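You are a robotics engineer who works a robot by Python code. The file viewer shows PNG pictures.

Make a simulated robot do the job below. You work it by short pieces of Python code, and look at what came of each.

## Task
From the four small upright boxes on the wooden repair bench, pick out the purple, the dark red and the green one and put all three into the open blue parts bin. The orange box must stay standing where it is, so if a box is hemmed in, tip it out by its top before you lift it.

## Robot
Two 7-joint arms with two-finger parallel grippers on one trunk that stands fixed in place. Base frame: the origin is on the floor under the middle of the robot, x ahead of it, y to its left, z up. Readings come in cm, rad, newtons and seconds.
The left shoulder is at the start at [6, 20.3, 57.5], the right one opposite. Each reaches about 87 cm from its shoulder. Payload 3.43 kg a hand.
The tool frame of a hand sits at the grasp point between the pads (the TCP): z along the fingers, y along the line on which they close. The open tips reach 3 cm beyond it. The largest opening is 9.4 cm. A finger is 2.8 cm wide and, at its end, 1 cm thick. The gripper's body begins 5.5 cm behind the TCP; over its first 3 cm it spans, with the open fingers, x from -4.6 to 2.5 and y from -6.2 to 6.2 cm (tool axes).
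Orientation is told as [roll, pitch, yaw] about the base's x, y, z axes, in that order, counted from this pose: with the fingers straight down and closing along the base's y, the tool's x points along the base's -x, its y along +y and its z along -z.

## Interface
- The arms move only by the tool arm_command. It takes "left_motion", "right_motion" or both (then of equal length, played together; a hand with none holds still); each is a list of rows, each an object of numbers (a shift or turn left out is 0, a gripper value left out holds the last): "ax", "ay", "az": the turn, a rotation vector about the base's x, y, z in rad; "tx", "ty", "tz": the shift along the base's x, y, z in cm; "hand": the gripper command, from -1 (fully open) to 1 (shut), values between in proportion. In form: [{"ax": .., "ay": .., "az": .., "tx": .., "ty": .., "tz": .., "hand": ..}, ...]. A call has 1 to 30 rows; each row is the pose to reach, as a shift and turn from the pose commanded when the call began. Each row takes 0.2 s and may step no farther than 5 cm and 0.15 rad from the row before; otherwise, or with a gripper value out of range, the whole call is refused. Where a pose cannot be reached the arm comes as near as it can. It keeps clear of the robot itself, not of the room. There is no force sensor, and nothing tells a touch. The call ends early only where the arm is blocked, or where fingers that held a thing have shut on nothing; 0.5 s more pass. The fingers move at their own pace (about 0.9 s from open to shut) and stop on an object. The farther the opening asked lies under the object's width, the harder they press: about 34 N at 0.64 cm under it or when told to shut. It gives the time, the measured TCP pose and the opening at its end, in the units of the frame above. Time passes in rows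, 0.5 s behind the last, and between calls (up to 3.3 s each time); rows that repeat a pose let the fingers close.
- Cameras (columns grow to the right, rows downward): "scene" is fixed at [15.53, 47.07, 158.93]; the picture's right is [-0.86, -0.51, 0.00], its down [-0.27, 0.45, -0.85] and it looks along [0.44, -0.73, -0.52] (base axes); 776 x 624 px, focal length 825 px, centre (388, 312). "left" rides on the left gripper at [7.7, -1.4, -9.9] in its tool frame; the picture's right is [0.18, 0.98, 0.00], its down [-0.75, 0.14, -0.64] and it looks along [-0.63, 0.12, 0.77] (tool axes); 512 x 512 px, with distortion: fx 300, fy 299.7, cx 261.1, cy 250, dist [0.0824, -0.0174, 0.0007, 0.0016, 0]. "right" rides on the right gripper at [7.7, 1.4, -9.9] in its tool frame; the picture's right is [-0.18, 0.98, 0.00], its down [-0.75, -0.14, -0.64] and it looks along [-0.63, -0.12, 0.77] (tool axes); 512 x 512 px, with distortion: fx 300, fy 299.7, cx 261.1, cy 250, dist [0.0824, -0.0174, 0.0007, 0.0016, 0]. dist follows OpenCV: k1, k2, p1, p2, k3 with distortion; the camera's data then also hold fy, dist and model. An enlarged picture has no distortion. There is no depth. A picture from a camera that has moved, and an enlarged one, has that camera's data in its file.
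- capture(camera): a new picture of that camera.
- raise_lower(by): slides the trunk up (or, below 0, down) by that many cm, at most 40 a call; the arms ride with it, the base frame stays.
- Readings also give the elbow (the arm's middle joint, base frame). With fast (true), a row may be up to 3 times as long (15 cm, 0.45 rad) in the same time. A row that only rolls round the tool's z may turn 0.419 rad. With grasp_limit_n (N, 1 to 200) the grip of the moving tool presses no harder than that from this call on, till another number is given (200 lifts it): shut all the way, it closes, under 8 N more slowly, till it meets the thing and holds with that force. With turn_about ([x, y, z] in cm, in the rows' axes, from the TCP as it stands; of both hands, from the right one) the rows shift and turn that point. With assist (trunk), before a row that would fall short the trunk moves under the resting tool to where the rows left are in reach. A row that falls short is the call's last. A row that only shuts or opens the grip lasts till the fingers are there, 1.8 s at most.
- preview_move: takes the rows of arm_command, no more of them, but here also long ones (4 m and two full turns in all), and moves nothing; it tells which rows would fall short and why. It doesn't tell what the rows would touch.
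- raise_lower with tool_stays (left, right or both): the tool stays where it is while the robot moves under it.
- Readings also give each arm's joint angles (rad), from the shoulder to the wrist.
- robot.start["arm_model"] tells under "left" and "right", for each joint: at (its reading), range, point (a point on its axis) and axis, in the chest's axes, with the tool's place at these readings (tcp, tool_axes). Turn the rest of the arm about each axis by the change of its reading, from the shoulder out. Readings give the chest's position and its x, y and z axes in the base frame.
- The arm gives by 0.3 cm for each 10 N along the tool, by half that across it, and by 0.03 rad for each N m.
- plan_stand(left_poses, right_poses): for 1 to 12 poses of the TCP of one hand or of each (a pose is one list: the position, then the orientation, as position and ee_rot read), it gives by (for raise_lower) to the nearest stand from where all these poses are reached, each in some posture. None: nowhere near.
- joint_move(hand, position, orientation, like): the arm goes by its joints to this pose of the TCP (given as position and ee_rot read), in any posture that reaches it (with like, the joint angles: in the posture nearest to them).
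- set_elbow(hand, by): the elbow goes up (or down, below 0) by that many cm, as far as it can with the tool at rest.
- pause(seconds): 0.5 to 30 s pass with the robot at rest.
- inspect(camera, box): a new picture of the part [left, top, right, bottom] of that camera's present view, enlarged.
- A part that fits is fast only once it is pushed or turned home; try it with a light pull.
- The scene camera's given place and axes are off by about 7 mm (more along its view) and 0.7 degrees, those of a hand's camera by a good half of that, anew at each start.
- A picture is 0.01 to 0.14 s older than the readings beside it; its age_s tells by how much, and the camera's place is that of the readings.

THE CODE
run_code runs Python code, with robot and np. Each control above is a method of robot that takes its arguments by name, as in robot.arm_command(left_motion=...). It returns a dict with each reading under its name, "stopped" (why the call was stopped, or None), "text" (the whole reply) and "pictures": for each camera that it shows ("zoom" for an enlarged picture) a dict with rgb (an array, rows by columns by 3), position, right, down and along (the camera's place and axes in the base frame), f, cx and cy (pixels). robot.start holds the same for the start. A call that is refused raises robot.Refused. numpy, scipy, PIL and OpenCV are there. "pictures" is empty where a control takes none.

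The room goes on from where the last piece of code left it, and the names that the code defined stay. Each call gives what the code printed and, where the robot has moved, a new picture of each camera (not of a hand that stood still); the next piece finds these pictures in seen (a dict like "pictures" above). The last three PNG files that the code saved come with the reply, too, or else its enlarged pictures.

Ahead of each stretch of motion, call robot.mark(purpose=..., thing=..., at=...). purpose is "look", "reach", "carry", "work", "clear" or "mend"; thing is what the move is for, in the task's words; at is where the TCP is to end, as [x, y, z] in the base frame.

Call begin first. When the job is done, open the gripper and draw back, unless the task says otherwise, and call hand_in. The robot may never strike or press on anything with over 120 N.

Request:
begin()

```text
The code runs in /workdir/runs/start0.
time_s: 0.0
left_position: [42.45, 20.25, 85.56]
left_ee_rot: [0.0, 0.002, 0.0]
left_width: 9.39
left_joint angles: [-0.401, 0.215, 0.044, 1.047, -0.36, 2.009, 0.311]
left_elbow: [16.03, 27.17, 89.58]
right_position: [42.48, -20.31, 85.72]
right_ee_rot: [-0.001, 0.001, -0.001]
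right_width: 9.4
right_joint angles: [-0.791, 0.236, -0.497, 1.042, -0.244, 1.984, 0.209]
right_elbow: [14.93, -25.2, 90.16]
trunk travel left (down, up): [-13.0, 12.0]
chest position: [0.21, -0.02, 57.34]
chest axes: [[1.0, 0.0, -0.002], [0.0, 1.0, 0.0], [0.002, 0.0, 1.0]]
at 0 s; pictures: scene, right, left
```

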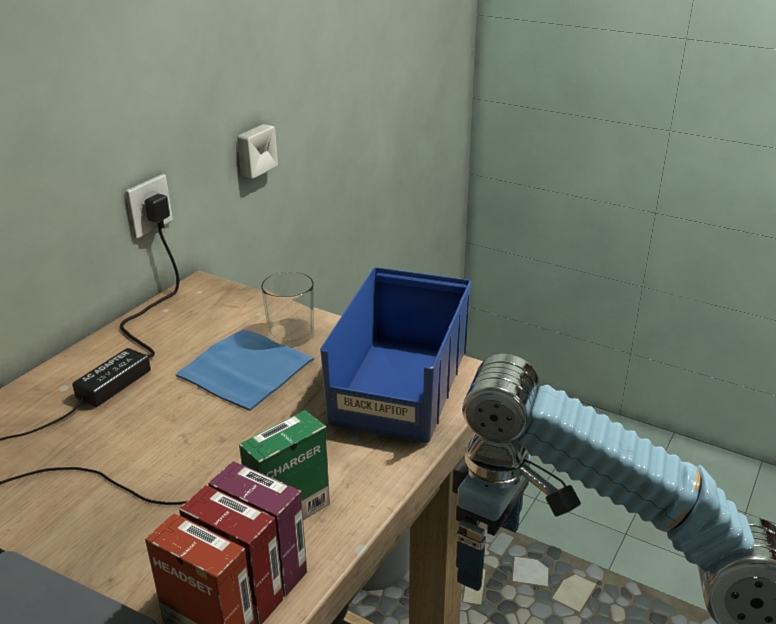

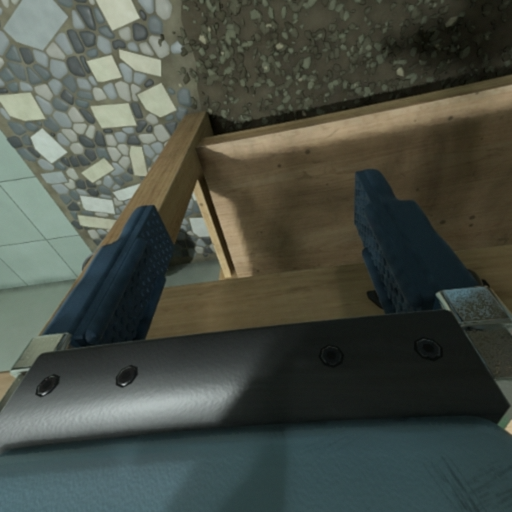

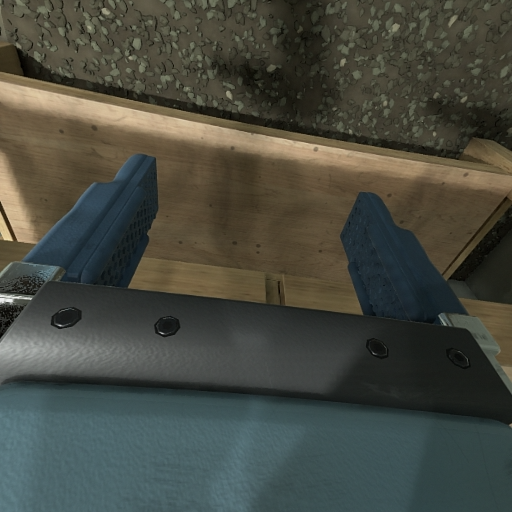

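```python
import json
s=robot.start
print({k:v for k,v in s.items() if k not in('pictures','text')})
for c,p in s['pictures'].items():
    print(c,{k:v for k,v in p.items() if k!='rgb'})
z1=robot.inspect(camera='scene',box=[130,390,364,624])
z2=robot.inspect(camera='scene',box=[290,250,500,460])
from PIL import Image
Image.fromarray(z1['pictures']['zoom']['rgb']).save('z1.png')
Image.fromarray(z2['pictures']['zoom']['rgb']).save('z2.png')
print({k:v for k,v in z1['pictures']['zoom'].items() if k!='rgb'}, z1['pictures']['zoom']['rgb'].shape)
print(z1['text'])
```

```text
{'stopped': None, 'time_s': 0.0, 'left_position': [42.45, 20.25, 85.56], 'left_ee_rot': [0.0, 0.002, 0.0], 'left_width': 9.39, 'left_joint angles': [-0.401, 0.215, 0.044, 1.047, -0.36, 2.009, 0.311], 'left_elbow': [16.03, 27.17, 89.58], 'right_position': [42.48, -20.31, 85.72], 'right_ee_rot': [-0.001, 0.001, -0.001], 'right_width': 9.4, 'right_joint angles': [-0.791, 0.236, -0.497, 1.042, -0.244, 1.984, 0.209], 'right_elbow': [14.93, -25.2, 90.16], 'trunk travel left (down, up)': [-13.0, 12.0], 'chest position': [0.21, -0.02, 57.34], 'chest axes': [[1.0, 0.0, -0.002], [0.0, 1.0, 0.0], [0.002, 0.0, 1.0]], 'arm_model': {'left': {'at': [-0.40073, 0.21485, 0.04328, 1.04685, -0.35971, 2.00887, 0.31067], 'range': [[-2.25147, 2.25147], [-1.46608, 2.05949], [-2.56563, 2.56563], [0.03491, 2.56563], [-2.86234, 2.86234], [-2.00713, 2.00713], [-3.00197, 3.00197]], 'point': [[5.92, 14.73, -15.09], [5.89, 20.28, 0.12], [7.89, 22.92, 9.87], [15.78, 27.38, 32.41], [23.51, 26.24, 39.83], [42.06, 20.28, 49.02], [42.08, 20.28, 42.02]], 'axis': [[-0.0019, 0.3429, 0.9394], [0.3907, 0.865, -0.3149], [-0.1945, -0.2568, -0.9467], [0.4293, 0.8455, -0.3176], [-0.861, 0.2768, -0.4267], [0.3057, 0.9521, 0.0009], [-0.003, 0.0, 1.0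]], 'slides': [False, False, False, False, False, False, False], 'tcp': [42.12, 20.28, 28.52], 'tool_axes': [[-1.0, 0.0, -0.003], [0.0, 1.0, 0.0], [0.003, 0.0, -1.0]]}, 'right': {'at': [-0.79029, 0.23632, -0.49777, 1.04161, -0.24347, 1.98392, 0.20996], 'range': [[-2.25147, 2.25147], [-1.46608, 2.05949], [-2.56563, 2.56563], [0.03491, 2.56563], [-2.86234, 2.86234], [-2.00713, 2.00713], [-3.00197, 3.00197]], 'point': [[5.92, -14.73, -15.09], [5.89, -20.28, 0.12], [7.56, -22.11, 10.11], [14.91, -25.18, 33.07], [22.75, -24.39, 40.42], [42.01, -20.27, 49.14], [42.04, -20.27, 42.14]], 'axis': [[0.0019, 0.3429, -0.9394], [-0.711, 0.661, 0.2399], [0.1629, -0.1771, 0.9706], [-0.2982, 0.9289, 0.2195], [0.8941, 0.1913, 0.405], [-0.2088, 0.978, -0.001], [0.004, -0.0002, -1.0]], 'slides': [False, False, False, False, False, False, False], 'tcp': [42.1, -20.28, 28.64], 'tool_axes': [[-1.0, -0.0003, -0.004], [-0.0003, 1.0, -0.0002], [0.004, -0.0002, -1.0]]}}}
scene {'position': array([ 15.53,  47.07, 158.93]), 'right': array([-0.859 , -0.5119,  0.    ]), 'down': array([-0.2667,  0.4475, -0.8536]), 'along': array([ 0.437 , -0.7332, -0.521 ]), 'f': 824.7, 'cx': 388.0, 'cy': 312.0, 'age_s': 0.131}
right {'position': array([ 34.63, -18.89,  95.62]), 'right': array([1.848e-01, 9.828e-01, 4.000e-04]), 'down': array([ 0.7536, -0.142 ,  0.6417]), 'along': array([ 0.6308, -0.1183, -0.7669]), 'f': 300.0, 'cx': 261.1, 'cy': 250.0, 'fy': 299.7, 'dist': array([ 0.0824, -0.0174,  0.0007,  0.0016,  0.    ]), 'model': 'radial', 'age_s': 0.107}
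left {'position': array([34.8 , 18.99, 95.6 ]), 'right': array([-1.834e-01,  9.830e-01, -4.000e-04]), 'down': array([0.7537, 0.1408, 0.6419]), 'along': array([ 0.6311,  0.1174, -0.7668]), 'f': 300.0, 'cx': 261.1, 'cy': 250.0, 'fy': 299.7, 'dist': array([ 0.0824, -0.0174,  0.0007,  0.0016,  0.    ]), 'model': 'radial', 'age_s': 0.136}
{'position': array([ 15.53,  47.07, 158.93]), 'right': array([-0.859 , -0.5119,  0.    ]), 'down': array([-0.2667,  0.4475, -0.8536]), 'along': array([ 0.437 , -0.7332, -0.521 ]), 'f': 2199.2, 'cx': 764.0, 'cy': -208.0, 'age_s': 0.131} (624, 776, 3)
2.67 times; it has an f, cx and cy of its own
at 0 s; pictures: z1.png, z2.png
```

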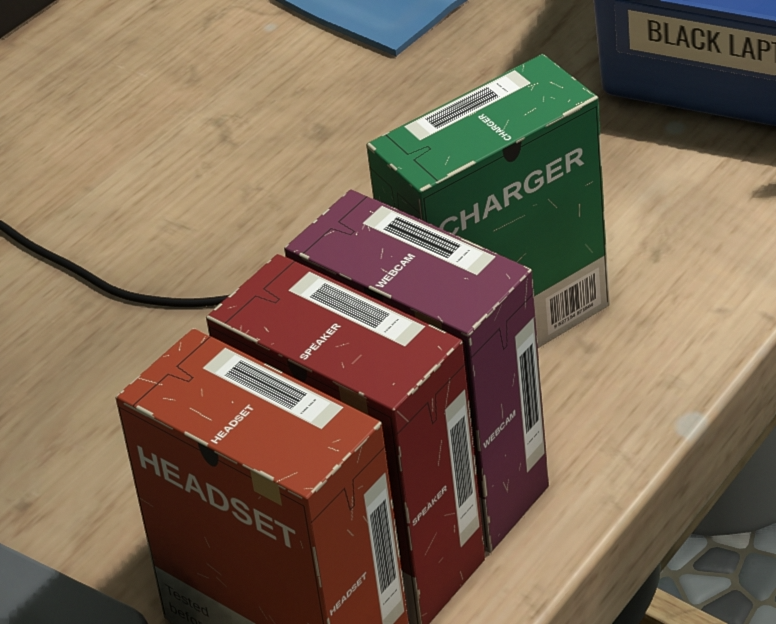

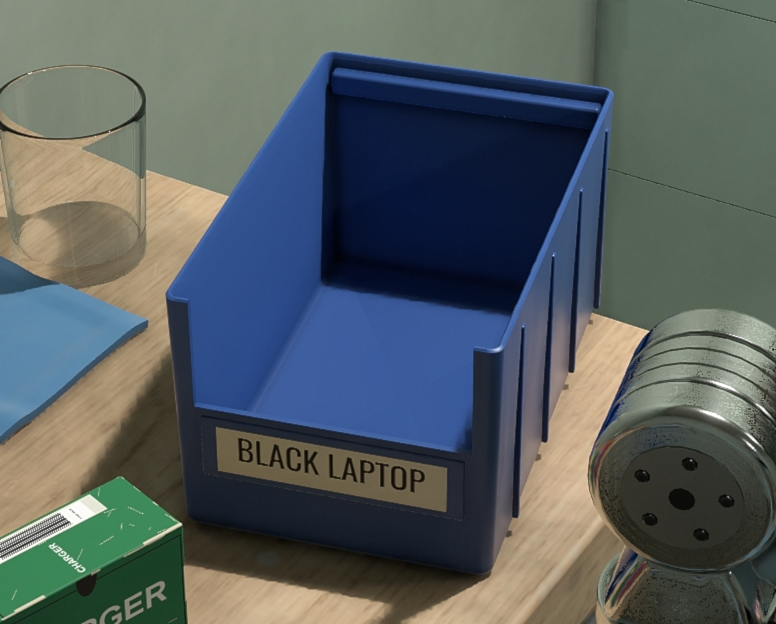

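```python
import cv2
def ray(p,u,v):
    if 'dist' in p and p.get('dist') is not None:
        K=np.array([[p['f'],0,p['cx']],[0,p.get('fy',p['f']),p['cy']],[0,0,1]])
        x,y=cv2.undistortPoints(np.array([[[u,v]]],float),K,np.array(p['dist']))[0,0]
    else:
        x=(u-p['cx'])/p['f'];y=(v-p['cy'])/p.get('fy',p['f'])
    d=np.array(p['along'])+x*np.array(p['right'])+y*np.array(p['down'])
    return np.array(p['position'],float),d/np.linalg.norm(d)
def onz(p,u,v,z):
    o,d=ray(p,u,v);return o+d*(z-o[2])/d[2]
def onx(p,u,v,x):
    o,d=ray(p,u,v);return o+d*(x-o[0])/d[0]
def proj(p,P):
    q=np.array(P,float)-p['position'];x=q@p['right']/(q@p['along']);y=q@p['down']/(q@p['along'])
    if p.get('dist') is not None:
        k1,k2,p1,p2,k3=p['dist'];r2=x*x+y*y;c=1+k1*r2+k2*r2*r2+k3*r2**3
        x,y=x*c+2*p1*x*y+p2*(r2+2*x*x),y*c+p1*(r2+2*y*y)+2*p2*x*y
    return np.array([p['cx']+p['f']*x,p['cy']+p.get('fy',p['f'])*y])
def zoom(cam,box,name):
    z=robot.inspect(camera=cam,box=box)['pictures']['zoom']
    Image.fromarray(z['rgb']).save(name);return z
Z1=z1['pictures']['zoom'];Z2=z2['pictures']['zoom']
Z3=zoom('scene',[300,400,560,624],'z3.png')
Z4=zoom('right',[0,80,330,410],'z4.png')
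Z5=zoom('right',[300,230,512,442],'z5.png')
```

```text
at 0 s; pictures: z3.png, z4.png, z5.png
```

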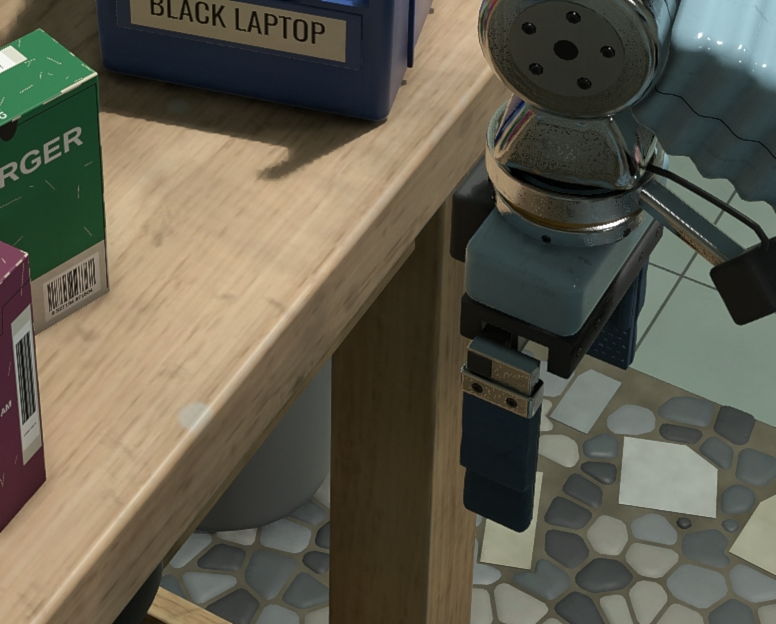

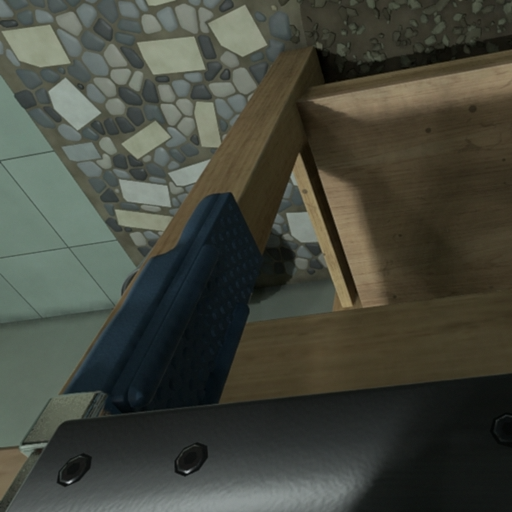

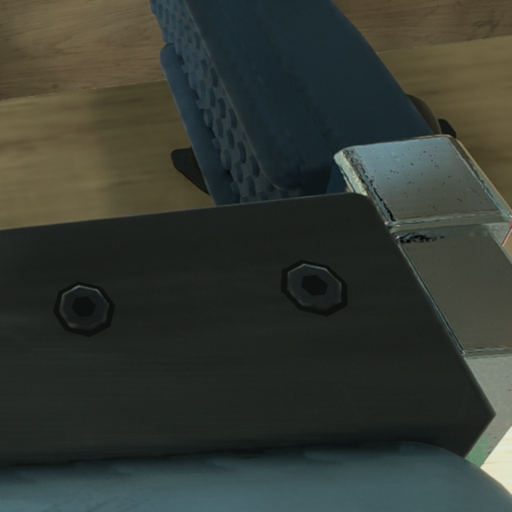

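```python
np.set_printoptions(precision=2,suppress=True)
S=s['pictures']['scene']
for uv in [(279,51),(314,46),(325,82)]: print('leg foot',onz(Z4,*uv,0))
for uv in [(331,620),(427,620),(471,620),(332,360),(438,215)]:
    print(uv,[onx(Z3,*uv,x) for x in (50,52,54,56,58)])
for h in (80,84,86,88,90,92):
    print(h,'edge',onz(Z3,0,615,h),onz(Z3,495,75,h),'bin',onz(Z2,188,520,h),onz(Z2,490,577,h),onz(Z2,598,310,h))
    print('  green foot',onz(Z1,608,305,h),'purple',onz(Z1,549,487,h),onz(Z1,491,552,h))
print('right cam edge',[onx(Z4,0,447,x) for x in (48,50,52,54)])
```

```text
leg foot [ 57.17 -46.46   0.  ]
leg foot [ 57.54 -39.64   0.  ]
leg foot [ 64.41 -39.51   0.  ]
(331, 620) [array([ 50.  , -16.36,  66.49]), array([ 52.  , -20.04,  61.13]), array([ 54.  , -23.72,  55.76]), array([ 56. , -27.4,  50.4]), array([ 58.  , -31.08,  45.04])]
(427, 620) [array([ 50.  , -27.19,  54.57]), array([ 52.  , -31.5 ,  48.51]), array([ 54.  , -35.81,  42.46]), array([ 56.  , -40.12,  36.4 ]), array([ 58.  , -44.43,  30.35])]
(471, 620) [array([ 50.  , -33.15,  48.01]), array([ 52.  , -37.8 ,  41.57]), array([ 54.  , -42.46,  35.14]), array([ 56.  , -47.11,  28.7 ]), array([ 58.  , -51.77,  22.26])]
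(332, 360) [array([ 50.  , -15.96,  84.18]), array([ 52.  , -19.62,  79.85]), array([ 54.  , -23.27,  75.51]), array([ 56.  , -26.93,  71.17]), array([ 58.  , -30.59,  66.84])]
(438, 215) [array([ 50.  , -26.  ,  84.66]), array([ 52.  , -30.24,  80.35]), array([ 54.  , -34.48,  76.04]), array([ 56.  , -38.72,  71.73]), array([ 58.  , -42.96,  67.42])]
80 edge [56.7  -0.38 80.  ] [ 54.52 -41.83  80.  ] bin [ 72.85 -31.42  80.  ] [ 57.67 -35.37  80.  ] [ 63.38 -58.92  80.  ]
  green foot [ 63.29 -17.87  80.  ] purple [59.12 -7.   80.  ] [59.2  -2.75 80.  ]
84 edge [54.62  2.03 84.  ] [ 52.54 -37.32  84.  ] bin [ 69.94 -27.45  84.  ] [ 55.53 -31.2   84.  ] [ 60.95 -53.55  84.  ]
  green foot [ 60.87 -14.58  84.  ] purple [56.91 -4.26 84.  ] [56.99 -0.22 84.  ]
86 edge [53.57  3.23 86.  ] [ 51.55 -35.07  86.  ] bin [ 68.49 -25.46  86.  ] [ 54.47 -29.11  86.  ] [ 59.74 -50.86  86.  ]
  green foot [ 59.66 -12.94  86.  ] purple [55.81 -2.89 86.  ] [55.88  1.04 86.  ]
88 edge [52.53  4.43 88.  ] [ 50.56 -32.82  88.  ] bin [ 67.04 -23.47  88.  ] [ 53.4  -27.02  88.  ] [ 58.53 -48.17  88.  ]
  green foot [ 58.45 -11.29  88.  ] purple [54.7  -1.52 88.  ] [54.77  2.3  88.  ]
90 edge [51.49  5.63 90.  ] [ 49.58 -30.57  90.  ] bin [ 65.58 -21.48  90.  ] [ 52.33 -24.93  90.  ] [ 57.32 -45.49  90.  ]
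  green foot [57.24 -9.64 90.  ] purple [53.6  -0.15 90.  ] [53.67  3.57 90.  ]
92 edge [50.44  6.84 92.  ] [ 48.59 -28.31  92.  ] bin [ 64.13 -19.49  92.  ] [ 51.26 -22.84  92.  ] [ 56.1 -42.8  92. ]
  green foot [56.03 -8.   92.  ] purple [52.49  1.22 92.  ] [52.56  4.83 92.  ]
right cam edge [array([ 48.  , -36.28,  86.52]), array([ 50.  , -38.89,  85.16]), array([ 52.  , -41.49,  83.8 ]), array([ 54.  , -44.09,  82.44])]
at 0 s; pictures: none, as the robot has not moved
```

```python
Z6=zoom('scene',[140,450,320,595],'z6.png')
Z7=zoom('scene',[220,400,350,530],'z7.png')
Z8=zoom('scene',[200,520,330,624],'z8.png')
```

```text
at 0 s; pictures: z6.png, z7.png, z8.png
```

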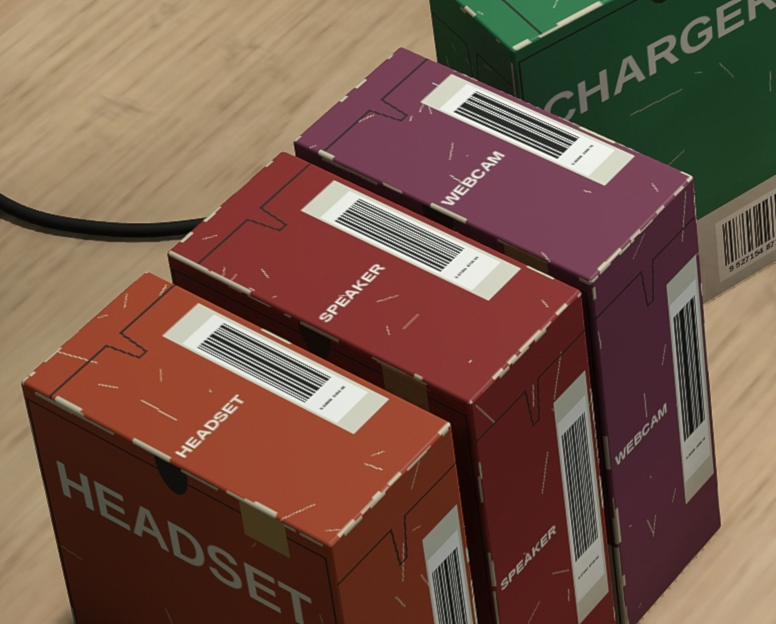

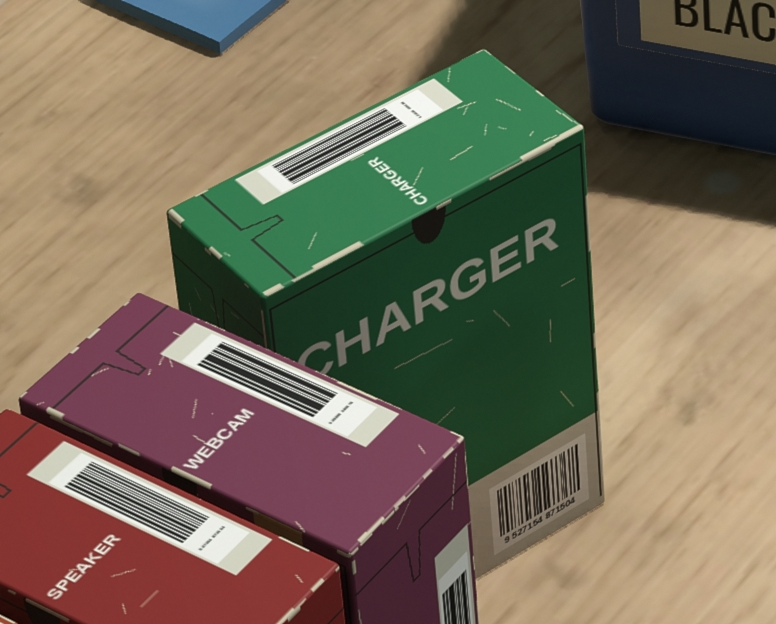

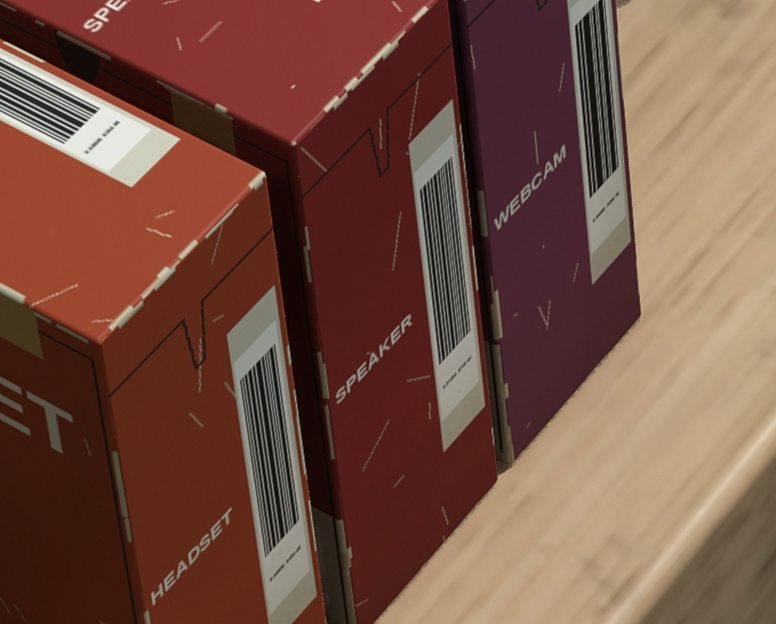

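```python
def height(p,uv,foot):
    o,d=ray(p,*uv); t=((foot[:2]-o[:2])@d[:2])/(d[:2]@d[:2]); return o+t*d
tops={'purple':(Z6,[(401,46),(693,176),(591,283),(293,143)]),
'red':(Z6,[(283,151),(582,291),(470,404),(167,252)]),
'orange':(Z6,[(147,271),(452,422),(332,547),(21,382)]),
'green':(Z7,[(483,48),(584,126),(266,298),(166,211)])}
for h in (86,88,90):
    f=onz(Z6,720,525,h); tp=height(Z6,(693,176),f)
    f2=onz(Z8,513,464,h); tp2=height(Z6,(591,283),f2)
    f3=onz(Z8,497,481,h); tp3=height(Z6,(582,291),f3)
    fg=onz(Z7,604,501,h); tg=height(Z7,(584,126),fg)
    print(h,f,tp,f2,tp2,f3,tp3,fg,tg)
    for n,(p,uvs) in tops.items():
        zt=tg[2] if n=='green' else tp[2]
        P=np.array([onz(p,*uv,zt) for uv in uvs])
        print('  ',n,P[:,:2].round(2).tolist(),np.linalg.norm(P-np.roll(P,-1,0),axis=1))
    fb=onz(Z2,486,577,h); tb=height(Z2,(500,350),fb)
    print('  bin',fb,tb,[onz(Z2,*uv,tb[2])[:2] for uv in [(165,297),(503,352),(614,90),(326,51)]])
    print('  lip',height(Z2,(192,405),onz(Z2,197,524,h)))
```

```text
86 [55.88 -2.95 86.  ] [55.9  -2.94 98.26] [55.84  1.04 86.  ] [55.91  1.11 98.19] [55.86  1.5  86.  ] [55.86  1.5  98.3 ] [ 59.61 -12.97  86.  ] [ 59.63 -12.95  98.28]
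   purple [[65.0, -2.94], [55.9, -2.94], [55.86, 1.16], [64.99, 1.15]] [9.1  4.1  9.13 4.09]
   red [[65.01, 1.49], [55.88, 1.47], [55.93, 5.52], [65.06, 5.48]] [9.12 4.05 9.14 4.  ]
   orange [[65.04, 6.18], [55.94, 6.14], [55.91, 10.21], [65.07, 10.21]] [9.1  4.07 9.16 4.03]
   green [[63.47, -14.16], [59.63, -12.95], [62.36, -4.23], [66.24, -5.41]] [4.02 9.14 4.05 9.18]
  bin [ 54.62 -29.02  86.  ] [ 54.37 -29.14  98.56] [array([ 68.93, -25.16]), array([ 54.19, -29.08]), array([ 60.14, -52.1 ]), array([ 74.79, -48.19])]
  lip [ 67.95 -25.44  92.87]
88 [54.77 -1.58 88.  ] [54.79 -1.56 99.92] [54.73  2.31 88.  ] [54.8   2.37 99.86] [54.75  2.75 88.  ] [54.75  2.75 99.96] [ 58.4  -11.32  88.  ] [ 58.42 -11.3   99.94]
   purple [[63.64, -1.57], [54.79, -1.56], [54.75, 2.42], [63.63, 2.41]] [8.85 3.98 8.88 3.98]
   red [[63.65, 2.74], [54.78, 2.72], [54.82, 6.66], [63.71, 6.62]] [8.87 3.94 8.89 3.89]
   orange [[63.68, 7.3], [54.83, 7.27], [54.8, 11.22], [63.71, 11.22]] [8.85 3.96 8.91 3.92]
   green [[62.15, -12.48], [58.42, -11.3], [61.07, -2.82], [64.85, -3.97]] [3.91 8.89 3.94 8.93]
  bin [ 53.55 -26.93  88.  ] [ 53.31 -27.05 100.22] [array([ 67.46, -23.18]), array([ 53.13, -26.99]), array([ 58.91, -49.38]), array([ 73.17, -45.58])]
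  lip [ 66.51 -23.45  94.68]
90 [53.67 -0.21 90.  ] [ 53.69  -0.19 101.59] [53.62  3.57 90.  ] [ 53.69   3.63 101.52] [53.64  3.99 90.  ] [ 53.65   4.   101.62] [57.19 -9.67 90.  ] [ 57.21  -9.66 101.61]
   purple [[62.29, -0.2], [53.69, -0.19], [53.65, 3.68], [62.27, 3.67]] [8.6  3.87 8.63 3.86]
   red [[62.29, 3.99], [53.67, 3.97], [53.71, 7.8], [62.35, 7.76]] [8.62 3.83 8.64 3.78]
   orange [[62.32, 8.42], [53.72, 8.39], [53.69, 12.23], [62.35, 12.23]] [8.6  3.85 8.66 3.81]
   green [[60.84, -10.8], [57.21, -9.66], [59.79, -1.41], [63.46, -2.53]] [3.8  8.64 3.83 8.68]
  bin [ 52.48 -24.84  90.  ] [ 52.24 -24.96 101.87] [array([ 66.  , -21.19]), array([ 52.07, -24.9 ]), array([ 57.69, -46.66]), array([ 71.54, -42.96])]
  lip [ 65.07 -21.47  96.49]
at 0 s; pictures: none, as the robot has not moved
```

```python
from scipy.spatial.transform import Rotation as Rot
R0=np.diag([-1.,1,-1])
def Rof(rpy): return Rot.from_euler('xyz',rpy).as_matrix()@R0
def rpy_of(R): return Rot.from_matrix(R@R0.T).as_euler('xyz')
def boxpts(lo,hi): return np.array([[x,y,z] for x in(lo[0],hi[0]) for y in (lo[1],hi[1]) for z in (lo[2],hi[2])],float)
EDG=[(0,1),(2,3),(4,5),(6,7),(0,2),(1,3),(4,6),(5,7),(0,4),(1,5),(2,6),(3,7)]
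def drawbox(im,p,P,col):
    q=[proj(p,x) for x in P]
    for a,b in EDG: cv2.line(im,tuple(int(round(v*16)) for v in q[a]),tuple(int(round(v*16)) for v in q[b]),col,1,cv2.LINE_AA,4)
Z9=zoom('scene',[400,340,660,600],'z9.png')
im=Z9['rgb'].copy()
pr=np.array(s['right_position']);Rr=Rof(s['right_ee_rot'])
for lo,hi in [((-1.4,4.7,-5.5),(1.4,5.7,3)),((-1.4,-5.7,-5.5),(1.4,-4.7,3)),((-4.6,-6.2,-8.5),(2.5,6.2,-5.5)),((7.6,1.3,-10),(7.8,1.5,-9.8)),((-.1,-5,-20.6),(.1,5,-20.4))]:
    drawbox(im,Z9,boxpts(lo,hi)@Rr.T+pr,(255,255,0))
Image.fromarray(im).save('o1.png')
Z10=zoom('scene',[420,490,550,595],'z10.png')
```

```text
at 0 s; pictures: z9.png, o1.png, z10.png
```

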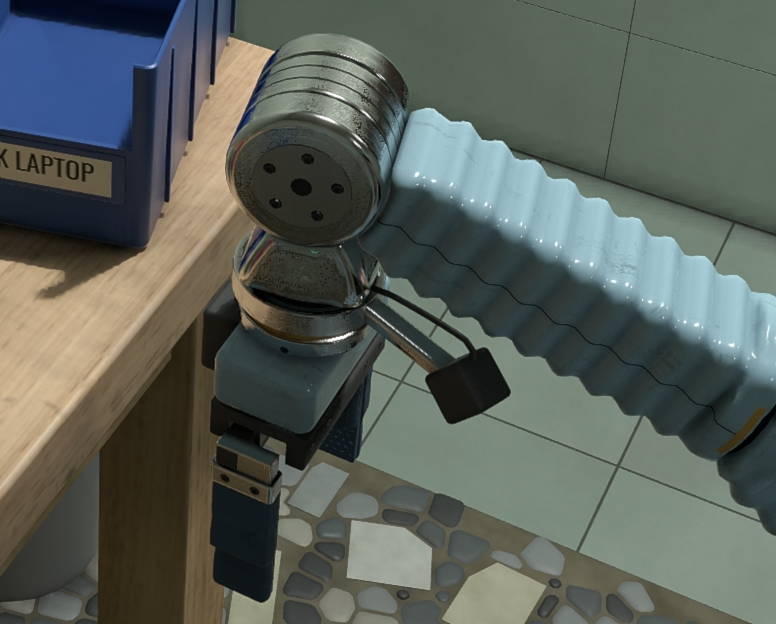

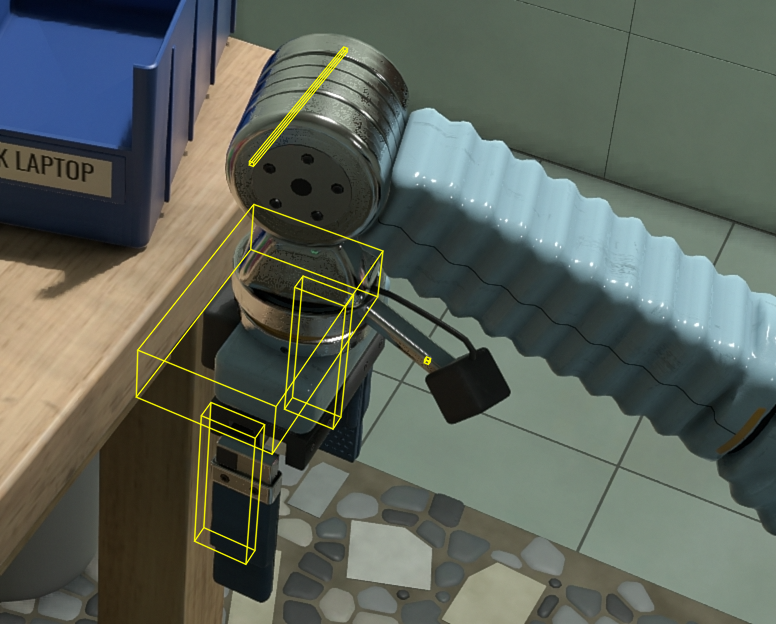

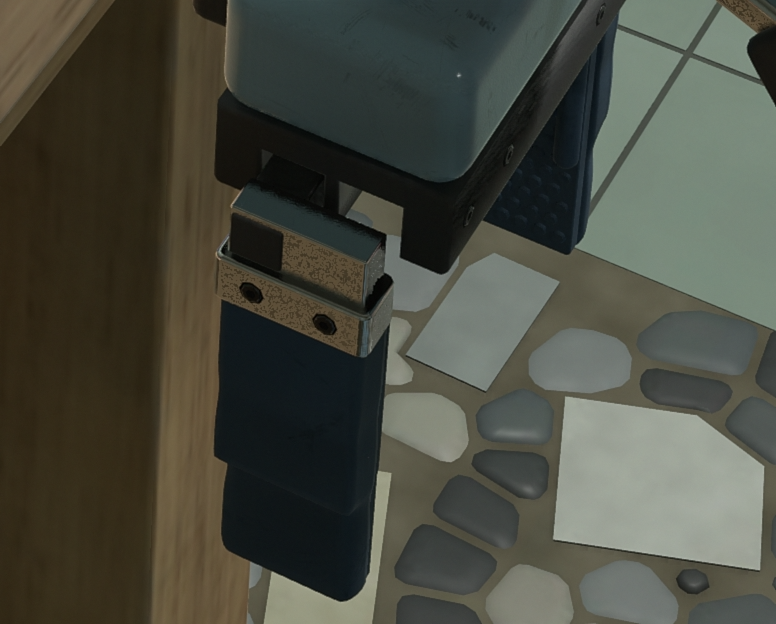

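```python
ZR0=zoom('right',[60,90,440,370],'zr0.png')
ZL0=zoom('left',[60,80,440,360],'zl0.png')
outs=[]
for Z,h in ((ZR0,'right'),(ZL0,'left')):
    Zb=dict(Z);Zb.update(f=Z['f']*2,cx=Z['cx']*2+.5,cy=Z['cy']*2+.5)
    if 'fy' in Zb: Zb['fy']=Z['fy']*2
    im=cv2.resize(Z['rgb'],None,fx=2,fy=2,interpolation=cv2.INTER_CUBIC)
    im=np.clip((im/255.)**0.6*255,0,255).astype(np.uint8)
    p_=np.array(s[h+'_position']);R_=Rof(s[h+'_ee_rot'])
    for lo,hi in [((-1.4,4.7,-5.5),(1.4,5.7,3)),((-1.4,-5.7,-5.5),(1.4,-4.7,3)),((-2.5,-5,-8.5),(2.5,5,-5.5))]:
        drawbox(im,Zb,boxpts(lo,hi)@R_.T+p_,(255,255,0))
    Image.fromarray(im).save(f'o_{h}.png')
    print({k:v for k,v in Z.items() if k!='rgb'})
```

```text
{'position': array([ 34.63, -18.89,  95.62]), 'right': array([0.18, 0.98, 0.  ]), 'down': array([ 0.75, -0.14,  0.64]), 'along': array([ 0.63, -0.12, -0.77]), 'f': 415.9, 'cx': 270.9, 'cy': 282.5, 'age_s': 0.107}
{'position': array([34.8 , 18.99, 95.6 ]), 'right': array([-0.18,  0.98, -0.  ]), 'down': array([0.75, 0.14, 0.64]), 'along': array([ 0.63,  0.12, -0.77]), 'f': 416.0, 'cx': 270.8, 'cy': 295.8, 'age_s': 0.136}
at 0 s; pictures: zl0.png, o_right.png, o_left.png
```

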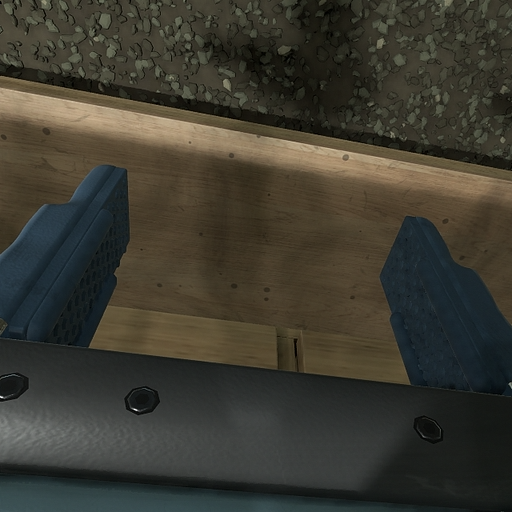

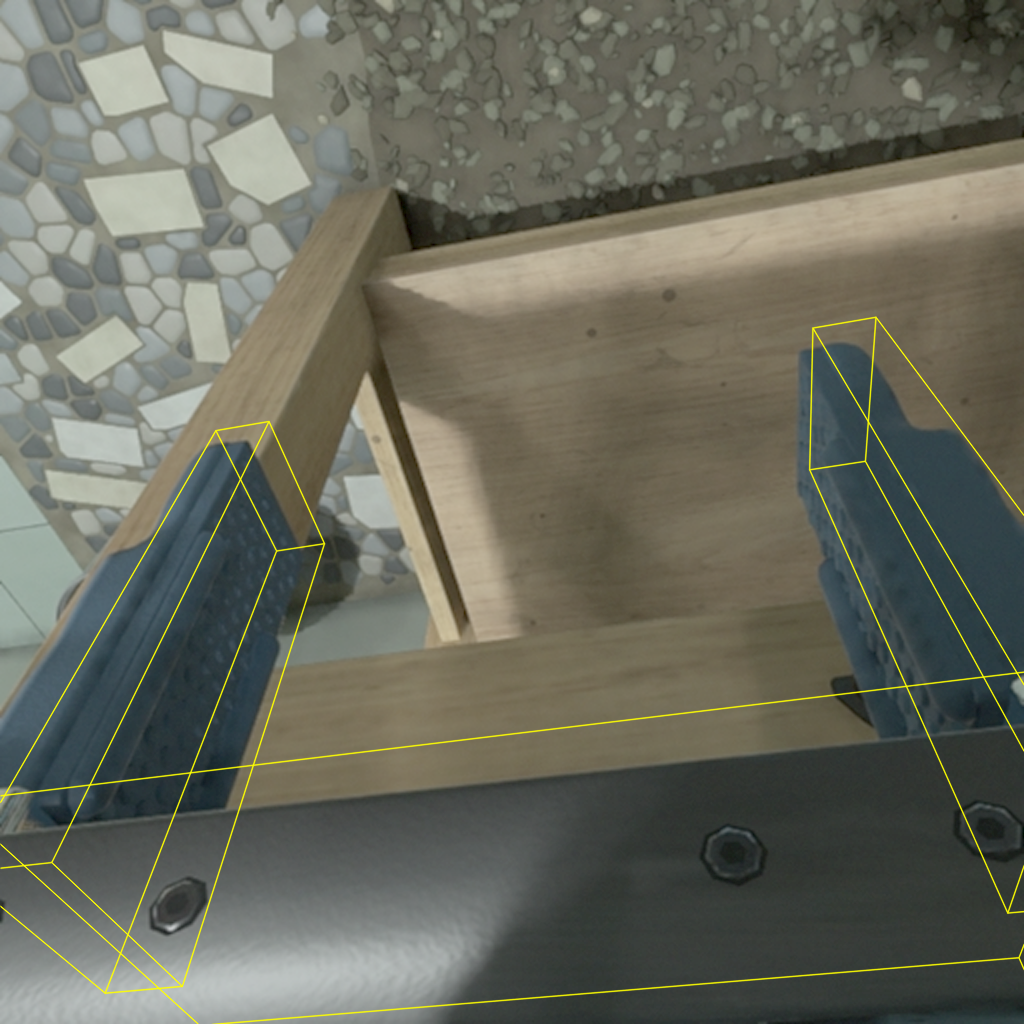

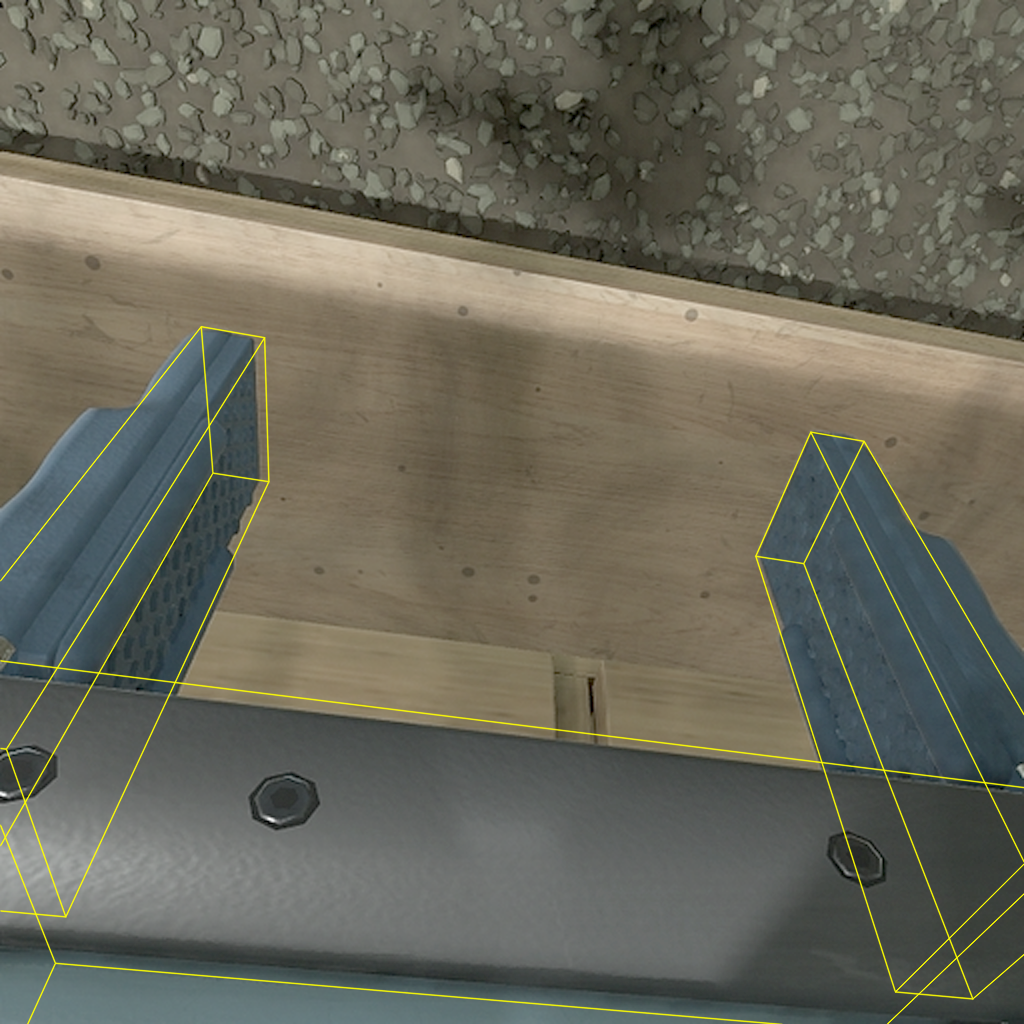

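```python
print([onz(Z10,*uv,0)[:2] for uv in [(566,397),(696,415),(764,461),(759,570),(554,540)]])
print([onz(Z10,*uv,0)[:2] for uv in [(495,254),(559,282),(487,391),(407,354)]])
print([onz(Z4,*uv,0)[:2] for uv in [(48,92),(67,77),(100,112),(80,131),(56,113)]])
print([onz(Z4,*uv,0)[:2] for uv in [(65,146),(92,142),(100,158),(74,162)]])
ZR1=zoom('right',[0,80,120,200],'zr1.png')
for h in('right','left'):
    im=s['pictures'][h]['rgb'][270:430]
    im=cv2.resize(im,None,fx=3,fy=3,interpolation=cv2.INTER_CUBIC)
    Image.fromarray(np.clip((im/255.)**0.6*255,0,255).astype(np.uint8)).save(f'scr_{h}.png')
```

```text
[array([ 61.83, -92.32]), array([ 56.79, -94.2 ]), array([ 53.45, -93.34]), array([ 51.55, -87.96]), array([ 59.26, -85.13])]
[array([ 67.66, -98.15]), array([ 64.64, -98.08]), array([ 64.81, -90.93]), array([ 68.54, -91.05])]
[array([ 56.05, -94.71]), array([ 54.09, -89.12]), array([ 61.73, -86.86]), array([ 64.71, -93.43]), array([ 60.24, -95.91])]
[array([ 67.22, -98.71]), array([ 67.45, -92.41]), array([ 71.21, -92.92]), array([ 71.03, -99.15])]
at 0 s; pictures: zr1.png, scr_right.png, scr_left.png
```

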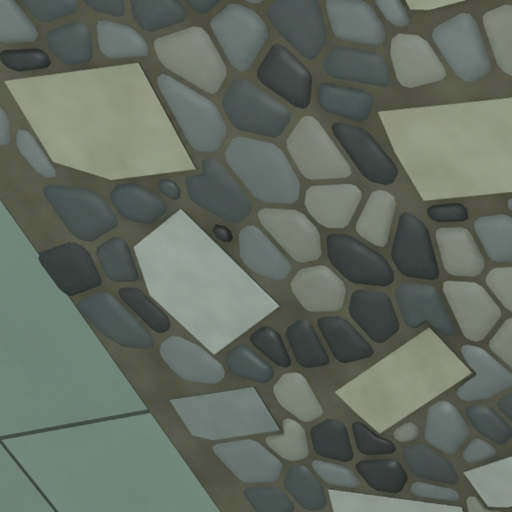

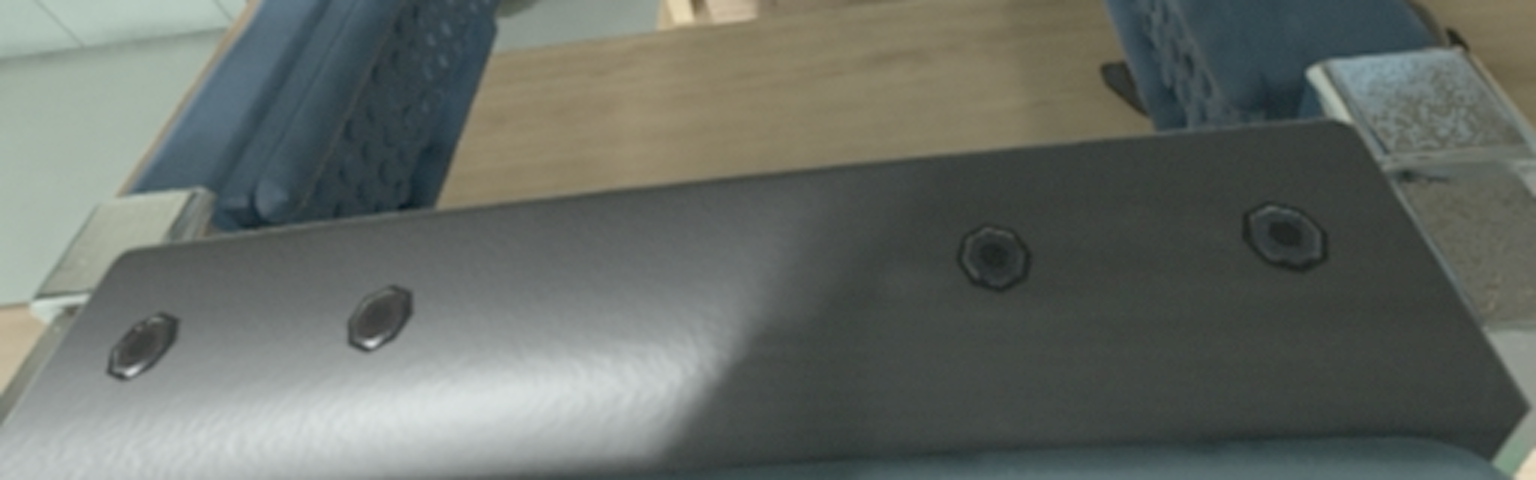

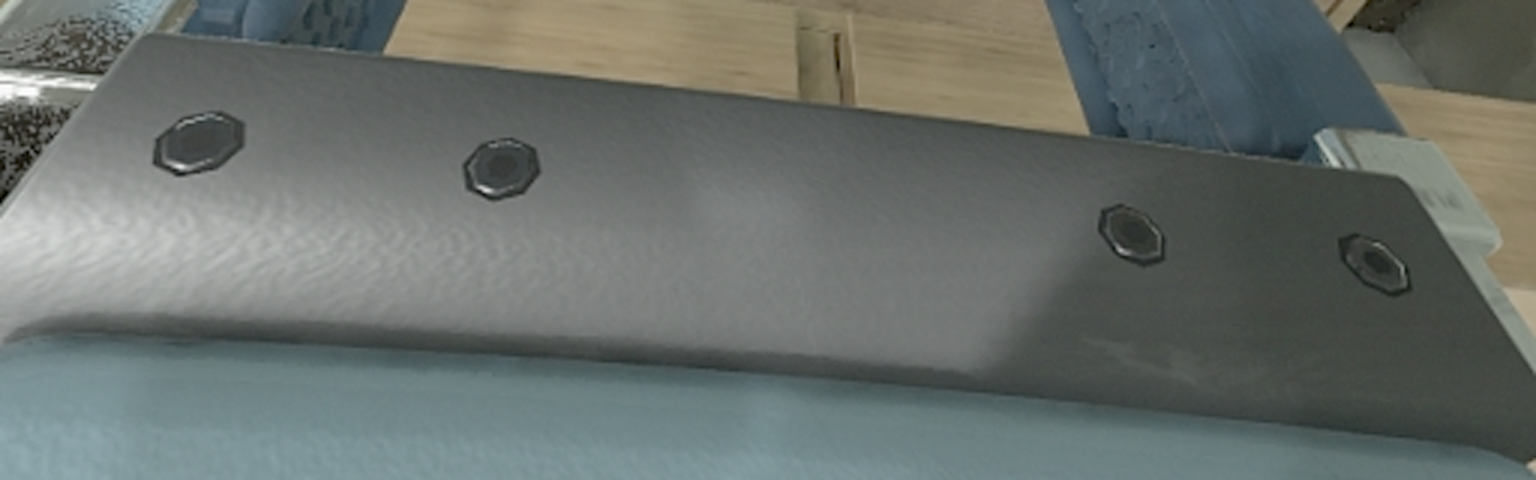

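```python
from scipy.optimize import least_squares
PAR={}  # name -> (prior, sigma)
def par(n,v,sg): PAR[n]=(np.atleast_1d(np.array(v,float)),np.atleast_1d(np.array(sg,float))*np.ones(np.size(v)))
par('scene',np.zeros(6),[.6,.6,1.2,.012,.012,.012]);par('left',np.zeros(6),[.3,.3,.4,.007,.007,.007]);par('right',np.zeros(6),[.3,.3,.4,.007,.007,.007])
par('h',88,5);par('dim',[9,4,12],1)
par('purple',[55,0,0],[5,5,.2]);par('red',[55,4.3,0],[5,5,.2]);par('orange',[55,9,0],[5,5,.2]);par('green',[60.5,-12,1.27],[5,5,.2])
par('bin',[53.5,-27,.25],[5,5,.2]);par('bdim',[15,23.5,12.3],2)
par('screw',[2.5,2.2,4.2,-6.3],[.15,1,1,1]);par('hub',4.5,1);par('tip',[1.35,2.95],[.07,.07])
def cor(p,e):
    C=np.array([p['right'],p['down'],p['along']]).T;U,_,Vt=np.linalg.svd(C);C=U@Vt
    q=dict(p);q['position']=p['position']+C@e[:3];C=C@Rot.from_rotvec(e[3:]).as_matrix()
    q['right'],q['down'],q['along']=C.T;return q
def Rz(a): return Rot.from_euler('z',a).as_matrix()
def Ry(a): return Rot.from_euler('y',a).as_matrix()
def bp(n,u,v,w):  # u 0..1 depth, v -.5...5, w 0..1
    return lambda V: np.array([V[n][0],V[n][1],V['h'][0]])+Rz(V[n][2])@(V['dim']*[u,v,w])
def binp(u,v,w): return lambda V: np.array([V['bin'][0],V['bin'][1],V['h'][0]])+Rz(V['bin'][2])@(V['bdim']*[u,-v,w])
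def tp_(r,h,f):
    p_=np.array(r[h+'_position']);R_=Rof(r[h+'_ee_rot']);return lambda V:p_+R_@np.array(f(V))
OBS=[]
def ob(cam,p,uv,f,sg=1.5,tag=''): OBS.append((cam,{k:v for k,v in p.items() if k!='rgb'},np.array(uv,float),f,sg,tag))
for n in('purple','red','orange'):
    for uv,c in zip(tops[n][1],[(1,-.5,1),(0,-.5,1),(0,.5,1),(1,.5,1)]): ob('scene',Z6,uv,bp(n,*c),2,n)
for uv,c in zip(tops['green'][1],[(0,-.5,1),(0,.5,1),(1,.5,1),(1,-.5,1)]): ob('scene',Z7,uv,bp('green',*c),2,'green')
ob('scene',Z7,(604,501),bp('green',0,.5,0),2,'gf');ob('scene',Z6,(720,525),bp('purple',0,-.5,0),2,'pf');ob('scene',Z8,(513,464),bp('purple',0,.5,0),3,'pf');ob('scene',Z8,(497,481),bp('red',0,-.5,0),3,'rf')
for uv,c in zip([(164,298),(503,353),(615,90),(326,50),(489,579),(185,521)],[(1,0,1),(0,0,1),(0,1,1),(1,1,1),(0,0,0),(1,0,0)]): ob('scene',Z2,uv,binp(*c),4,'bin')
for i,(a,b) in enumerate(zip([(566,397),(696,415),(764,461),(759,570),(554,540),(487,391),(407,354)],[(216,355),(149,290),(133,246),(181,209),(280,306),(255,386),(279,431)])):
    par(f'st{i}',onz(ZR1,*b,0),[10,10,.2]);f=(lambda V,i=i:V[f'st{i}']);ob('scene',Z10,a,f,2,'st');ob('right',ZR1,b,f,2,'st')
scr={'right':[(143,346),(380,318),(993,257),(1285,236)],'left':[(199,143),(501,168),(1132,234),(1375,264)]}
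for h in scr:
    for (u,v),(sg,k) in zip(scr[h],[(-1,2),(-1,1),(1,1),(1,2)]):
        ob(h,s['pictures'][h],(u/3,270+v/3),tp_(s,h,lambda V,sg=sg,k=k:[V['screw'][0],sg*V['screw'][k],V['screw'][3]]),.7,'screw')
def tipf(sx,y): return lambda V:[sx*V['tip'][0],y,V['tip'][1]]
for uv,f in [((249,441),tipf(1,-4.7)),((799,351),tipf(1,4.7)),((797,491),tipf(-1,4.7))]: ob('right',ZR0,np.array(uv)/2,tp_(s,'right',f),1.5,'tip')
for uv,f in [((254,336),tipf(1,-4.7)),((260,477),tipf(-1,-4.7)),((811,433),tipf(1,4.7)),((758,553),tipf(-1,4.7))]: ob('left',ZL0,np.array(uv)/2,tp_(s,'left',f),1.5,'tip')
ob('scene',Z9,(301,187),tp_(s,'right',lambda V:[0.2088*V['hub'][0],0.978*V['hub'][0],-20.5]),2.5,'hub')
ob('scene',Z10,(470,215),tp_(s,'right',lambda V:[V['screw'][0],V['screw'][2],V['screw'][3]]),4,'sscrew')
ob('scene',Z10,(509,155),tp_(s,'right',lambda V:[V['screw'][0],V['screw'][1],V['screw'][3]]),4,'sscrew')
ob('scene',Z10,(601,13),tp_(s,'right',lambda V:[V['screw'][0],-V['screw'][1],V['screw'][3]]),4,'sscrew')
ob('scene',Z10,(573,255),tp_(s,'right',tipf(1,-4.7)),5,'stip')
V={}
def solve(show=True,thr=2):
    global V,SD
    names=list(PAR);sz=[len(PAR[n][0]) for n in names];off=np.r_[0,np.cumsum(sz)]
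    x0=np.concatenate([PAR[n][0] for n in names]);sg=np.concatenate([PAR[n][1] for n in names])
    xi=np.concatenate([V.get(n,PAR[n][0]) for n in names])
    un=lambda x:{n:x[off[i]:off[i+1]] for i,n in enumerate(names)}
    def res(x):
        W=un(x);r=[(x-x0)/sg]
        for cam,p,uv,f,sgm,tag in OBS: r.append((proj(cor(p,W[cam]),f(W))-uv)/sgm)
        return np.concatenate(r)
    o=least_squares(res,xi,x_scale=sg,max_nfev=15);V=un(o.x);SD=un(np.sqrt(np.diag(np.linalg.inv(o.jac.T@o.jac))))
    r=o.fun[len(x0):].reshape(-1,2)
    if show:
        for n in names:
            if not n.startswith(('st','pt')): print(n,np.round(V[n],3).tolist(),'+-',np.round(SD[n],3).tolist())
        print('rms',np.sqrt((r**2).mean()),[(OBS[i][0],OBS[i][5],i,r[i].round(1).tolist()) for i in range(len(r)) if np.abs(r[i]).max()>thr])
solve()
```

```text
scene [-0.219, -0.982, 1.47, 0.004, -0.006, 0.001] +- [0.32, 0.262, 0.829, 0.002, 0.004, 0.003]
left [-0.043, -0.017, 0.251, -0.002, 0.005, 0.006] +- [0.034, 0.07, 0.077, 0.004, 0.003, 0.002]
right [0.358, -0.376, 0.144, -0.001, -0.004, -0.007] +- [0.035, 0.067, 0.077, 0.004, 0.003, 0.002]
h [89.157] +- [1.798]
dim [8.812, 3.896, 11.749] +- [0.234, 0.105, 0.311]
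purple [55.964, -0.412, 0.003] +- [1.01, 1.217, 0.007]
red [55.969, 3.847, -0.003] +- [1.012, 1.12, 0.007]
orange [55.962, 8.342, 0.003] +- [1.014, 1.021, 0.007]
green [61.511, -12.603, 1.269] +- [1.151, 1.509, 0.008]
bin [54.542, -27.462, 0.255] +- [0.981, 1.881, 0.009]
bdim [14.509, 23.085, 12.04] +- [0.41, 0.707, 0.374]
screw [2.404, 2.14, 3.902, -6.298] +- [0.059, 0.025, 0.044, 0.087]
hub [3.789] +- [0.235]
tip [1.358, 2.947] +- [0.023, 0.067]
rms 0.4319313751074165 []
at 0 s; pictures: none, as the robot has not moved
```

```python
AM=s['arm_model'];rad=np.radians
def fk(h,q,chest):
    m=AM[h];R=np.eye(3);t=np.zeros(3);pts=[];axs=[]
    for i in range(7):
        a=np.array(m['axis'][i]);a=a/np.linalg.norm(a);p=np.array(m['point'][i])
        pts.append(R@p+t+chest);axs.append(R@a)
        Ri=cv2.Rodrigues(a*(q[i]-m['at'][i]))[0];t=t+R@(p-Ri@p);R=R@Ri
    return R@np.array(m['tcp'])+t+chest,R@np.array(m['tool_axes']).T,np.array(pts),np.array(axs)
CH=np.array([0.3,0,69.1])
def ik(h,p,R,q0=None,chest=CH,w=.05):
    m=AM[h];q0=np.array(m['at'] if q0 is None else q0);lo,hi=np.array(m['range']).T
    def res(q):
        a,B,_,_=fk(h,q,chest);return np.r_[a-p,20*Rot.from_matrix(B@R.T).as_rotvec(),w*(q-q0)]
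    o=least_squares(res,np.clip(q0,lo+1e-3,hi-1e-3),bounds=(lo,hi));return o.x,np.linalg.norm(o.fun[:6])
def HR(yaw,pitch,roll=0): return Rz(rad(yaw))@Ry(rad(pitch-90))@R0@Rz(rad(roll))
def reach(h,p,R): return np.linalg.norm(p-20.5*R[:,2]-CH-np.array(AM[h]['point'][1]))
ds=[]
for e in np.linspace(0.035,1,12):
    q=np.array(AM['left']['at']);q[3]=e;_,_,P,_=fk('left',q,CH);ds.append((round(e,2),round(np.linalg.norm(P[5]-P[1]),1)))
print(ds)
h0=V['h'][0];x0=V['purple'][0]
for yaw,pit in [(-45,45),(-60,40),(-60,35),(-70,35),(-70,30),(-80,28)]:
    R=HR(yaw,pit);c=np.array([x0+3.5,0,h0+11.75]);p=c-R@[1.4,0,3];q,e=ik('left',p,R)
    print('L',yaw,pit,p,round(reach('left',p,R),1),q,round(e,2))
for nm,p,R in [('grasp',[x0-4,0,h0+11],HR(0,17)),('green',[62.5,-10,h0+11.3],HR(72.7,30)),('green',[62.5,-10,h0+11.3],HR(72.7,40)),('far',[62.5,-42,h0+11.7],HR(14.6,42)),('far',[62.5,-42,h0+11.7],HR(0,42)),('mid',[61,-36,h0+11.7],HR(14.6,42)),('lip',[59,-26,h0+19.5],HR(14.6,42)),('lip',[59,-26,h0+19.5],HR(14.6,35))]:
    p=np.array(p);q,e=ik('right',p,R);print('R',nm,p,round(reach('right',p,R),1),q,round(e,2))
print(robot.plan_stand(right_poses=[[62.5,-10,h0+11.3,*rpy_of(HR(72.7,30))]])['text'])
```

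```text
[(np.float64(0.04), np.float64(66.1)), (np.float64(0.12), np.float64(66.3)), (np.float64(0.21), np.float64(66.4)), (np.float64(0.3), np.float64(66.3)), (np.float64(0.39), np.float64(66.2)), (np.float64(0.47), np.float64(65.9)), (np.float64(0.56), np.float64(65.4)), (np.float64(0.65), np.float64(64.9)), (np.float64(0.74), np.float64(64.2)), (np.float64(0.82), np.float64(63.4)), (np.float64(0.91), np.float64(62.5)), (np.float64(1.0), np.float64(61.4))]
L -45 45 [ 58.66   0.8  104.02] 65.6 [-0.45  0.6   0.27  0.54 -0.26  1.44 -0.29] 0.0
L -60 40 [ 58.76   1.21 103.91] 65.7 [-0.33  0.63  0.39  0.5  -0.1   1.46 -0.56] 0.0
L -60 35 [ 58.64   1.43 103.77] 64.1 [-0.23  0.52  0.43  0.75 -0.01  1.26 -0.6 ] 0.0
L -70 35 [ 58.9    1.55 103.77] 66.0 [-0.25  0.68  0.47  0.43  0.02  1.52 -0.73] 0.0
L -70 30 [ 58.81   1.78 103.62] 64.5 [-0.14  0.57  0.52  0.7   0.12  1.32 -0.78] 0.0
L -80 28 [ 59.12   1.96 103.55] 66.4 [-0.23  0.81  0.56  0.23  0.12  1.64 -0.86] 0.01
R grasp [ 51.96   0.   100.16] 49.6 [-1.12  0.19 -0.28  1.68 -1.38  0.9   1.35] 0.0
R green [ 62.5  -10.   100.46] 66.1 [-0.13  0.7   0.09  0.41  0.52  1.58 -1.01] 0.0
R green [ 62.5  -10.   100.46] 68.3 [-0.2   0.78 -0.01  0.22  0.45  1.73 -0.94] 1.33
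R far [ 62.5  -42.   100.86] 66.6 [ 0.17  0.59 -0.17  0.22  0.24  1.53 -0.59] 0.15
R far [ 62.5  -42.   100.86] 64.9 [-0.09  0.4  -0.44  0.64  0.13  1.24 -0.38] 0.0
R mid [ 61.   -36.   100.86] 63.6 [-0.19  0.32 -0.45  0.8   0.22  1.24 -0.57] 0.0
R lip [ 59.   -26.   108.66] 66.1 [-0.35  0.44 -0.35  0.42  0.03  1.5  -0.3 ] 0.0
R lip [ 59.   -26.   108.66] 63.7 [-0.49  0.27 -0.44  0.8   0.02  1.2  -0.31] 0.0
by: None
at 0 s; pictures: scene
```

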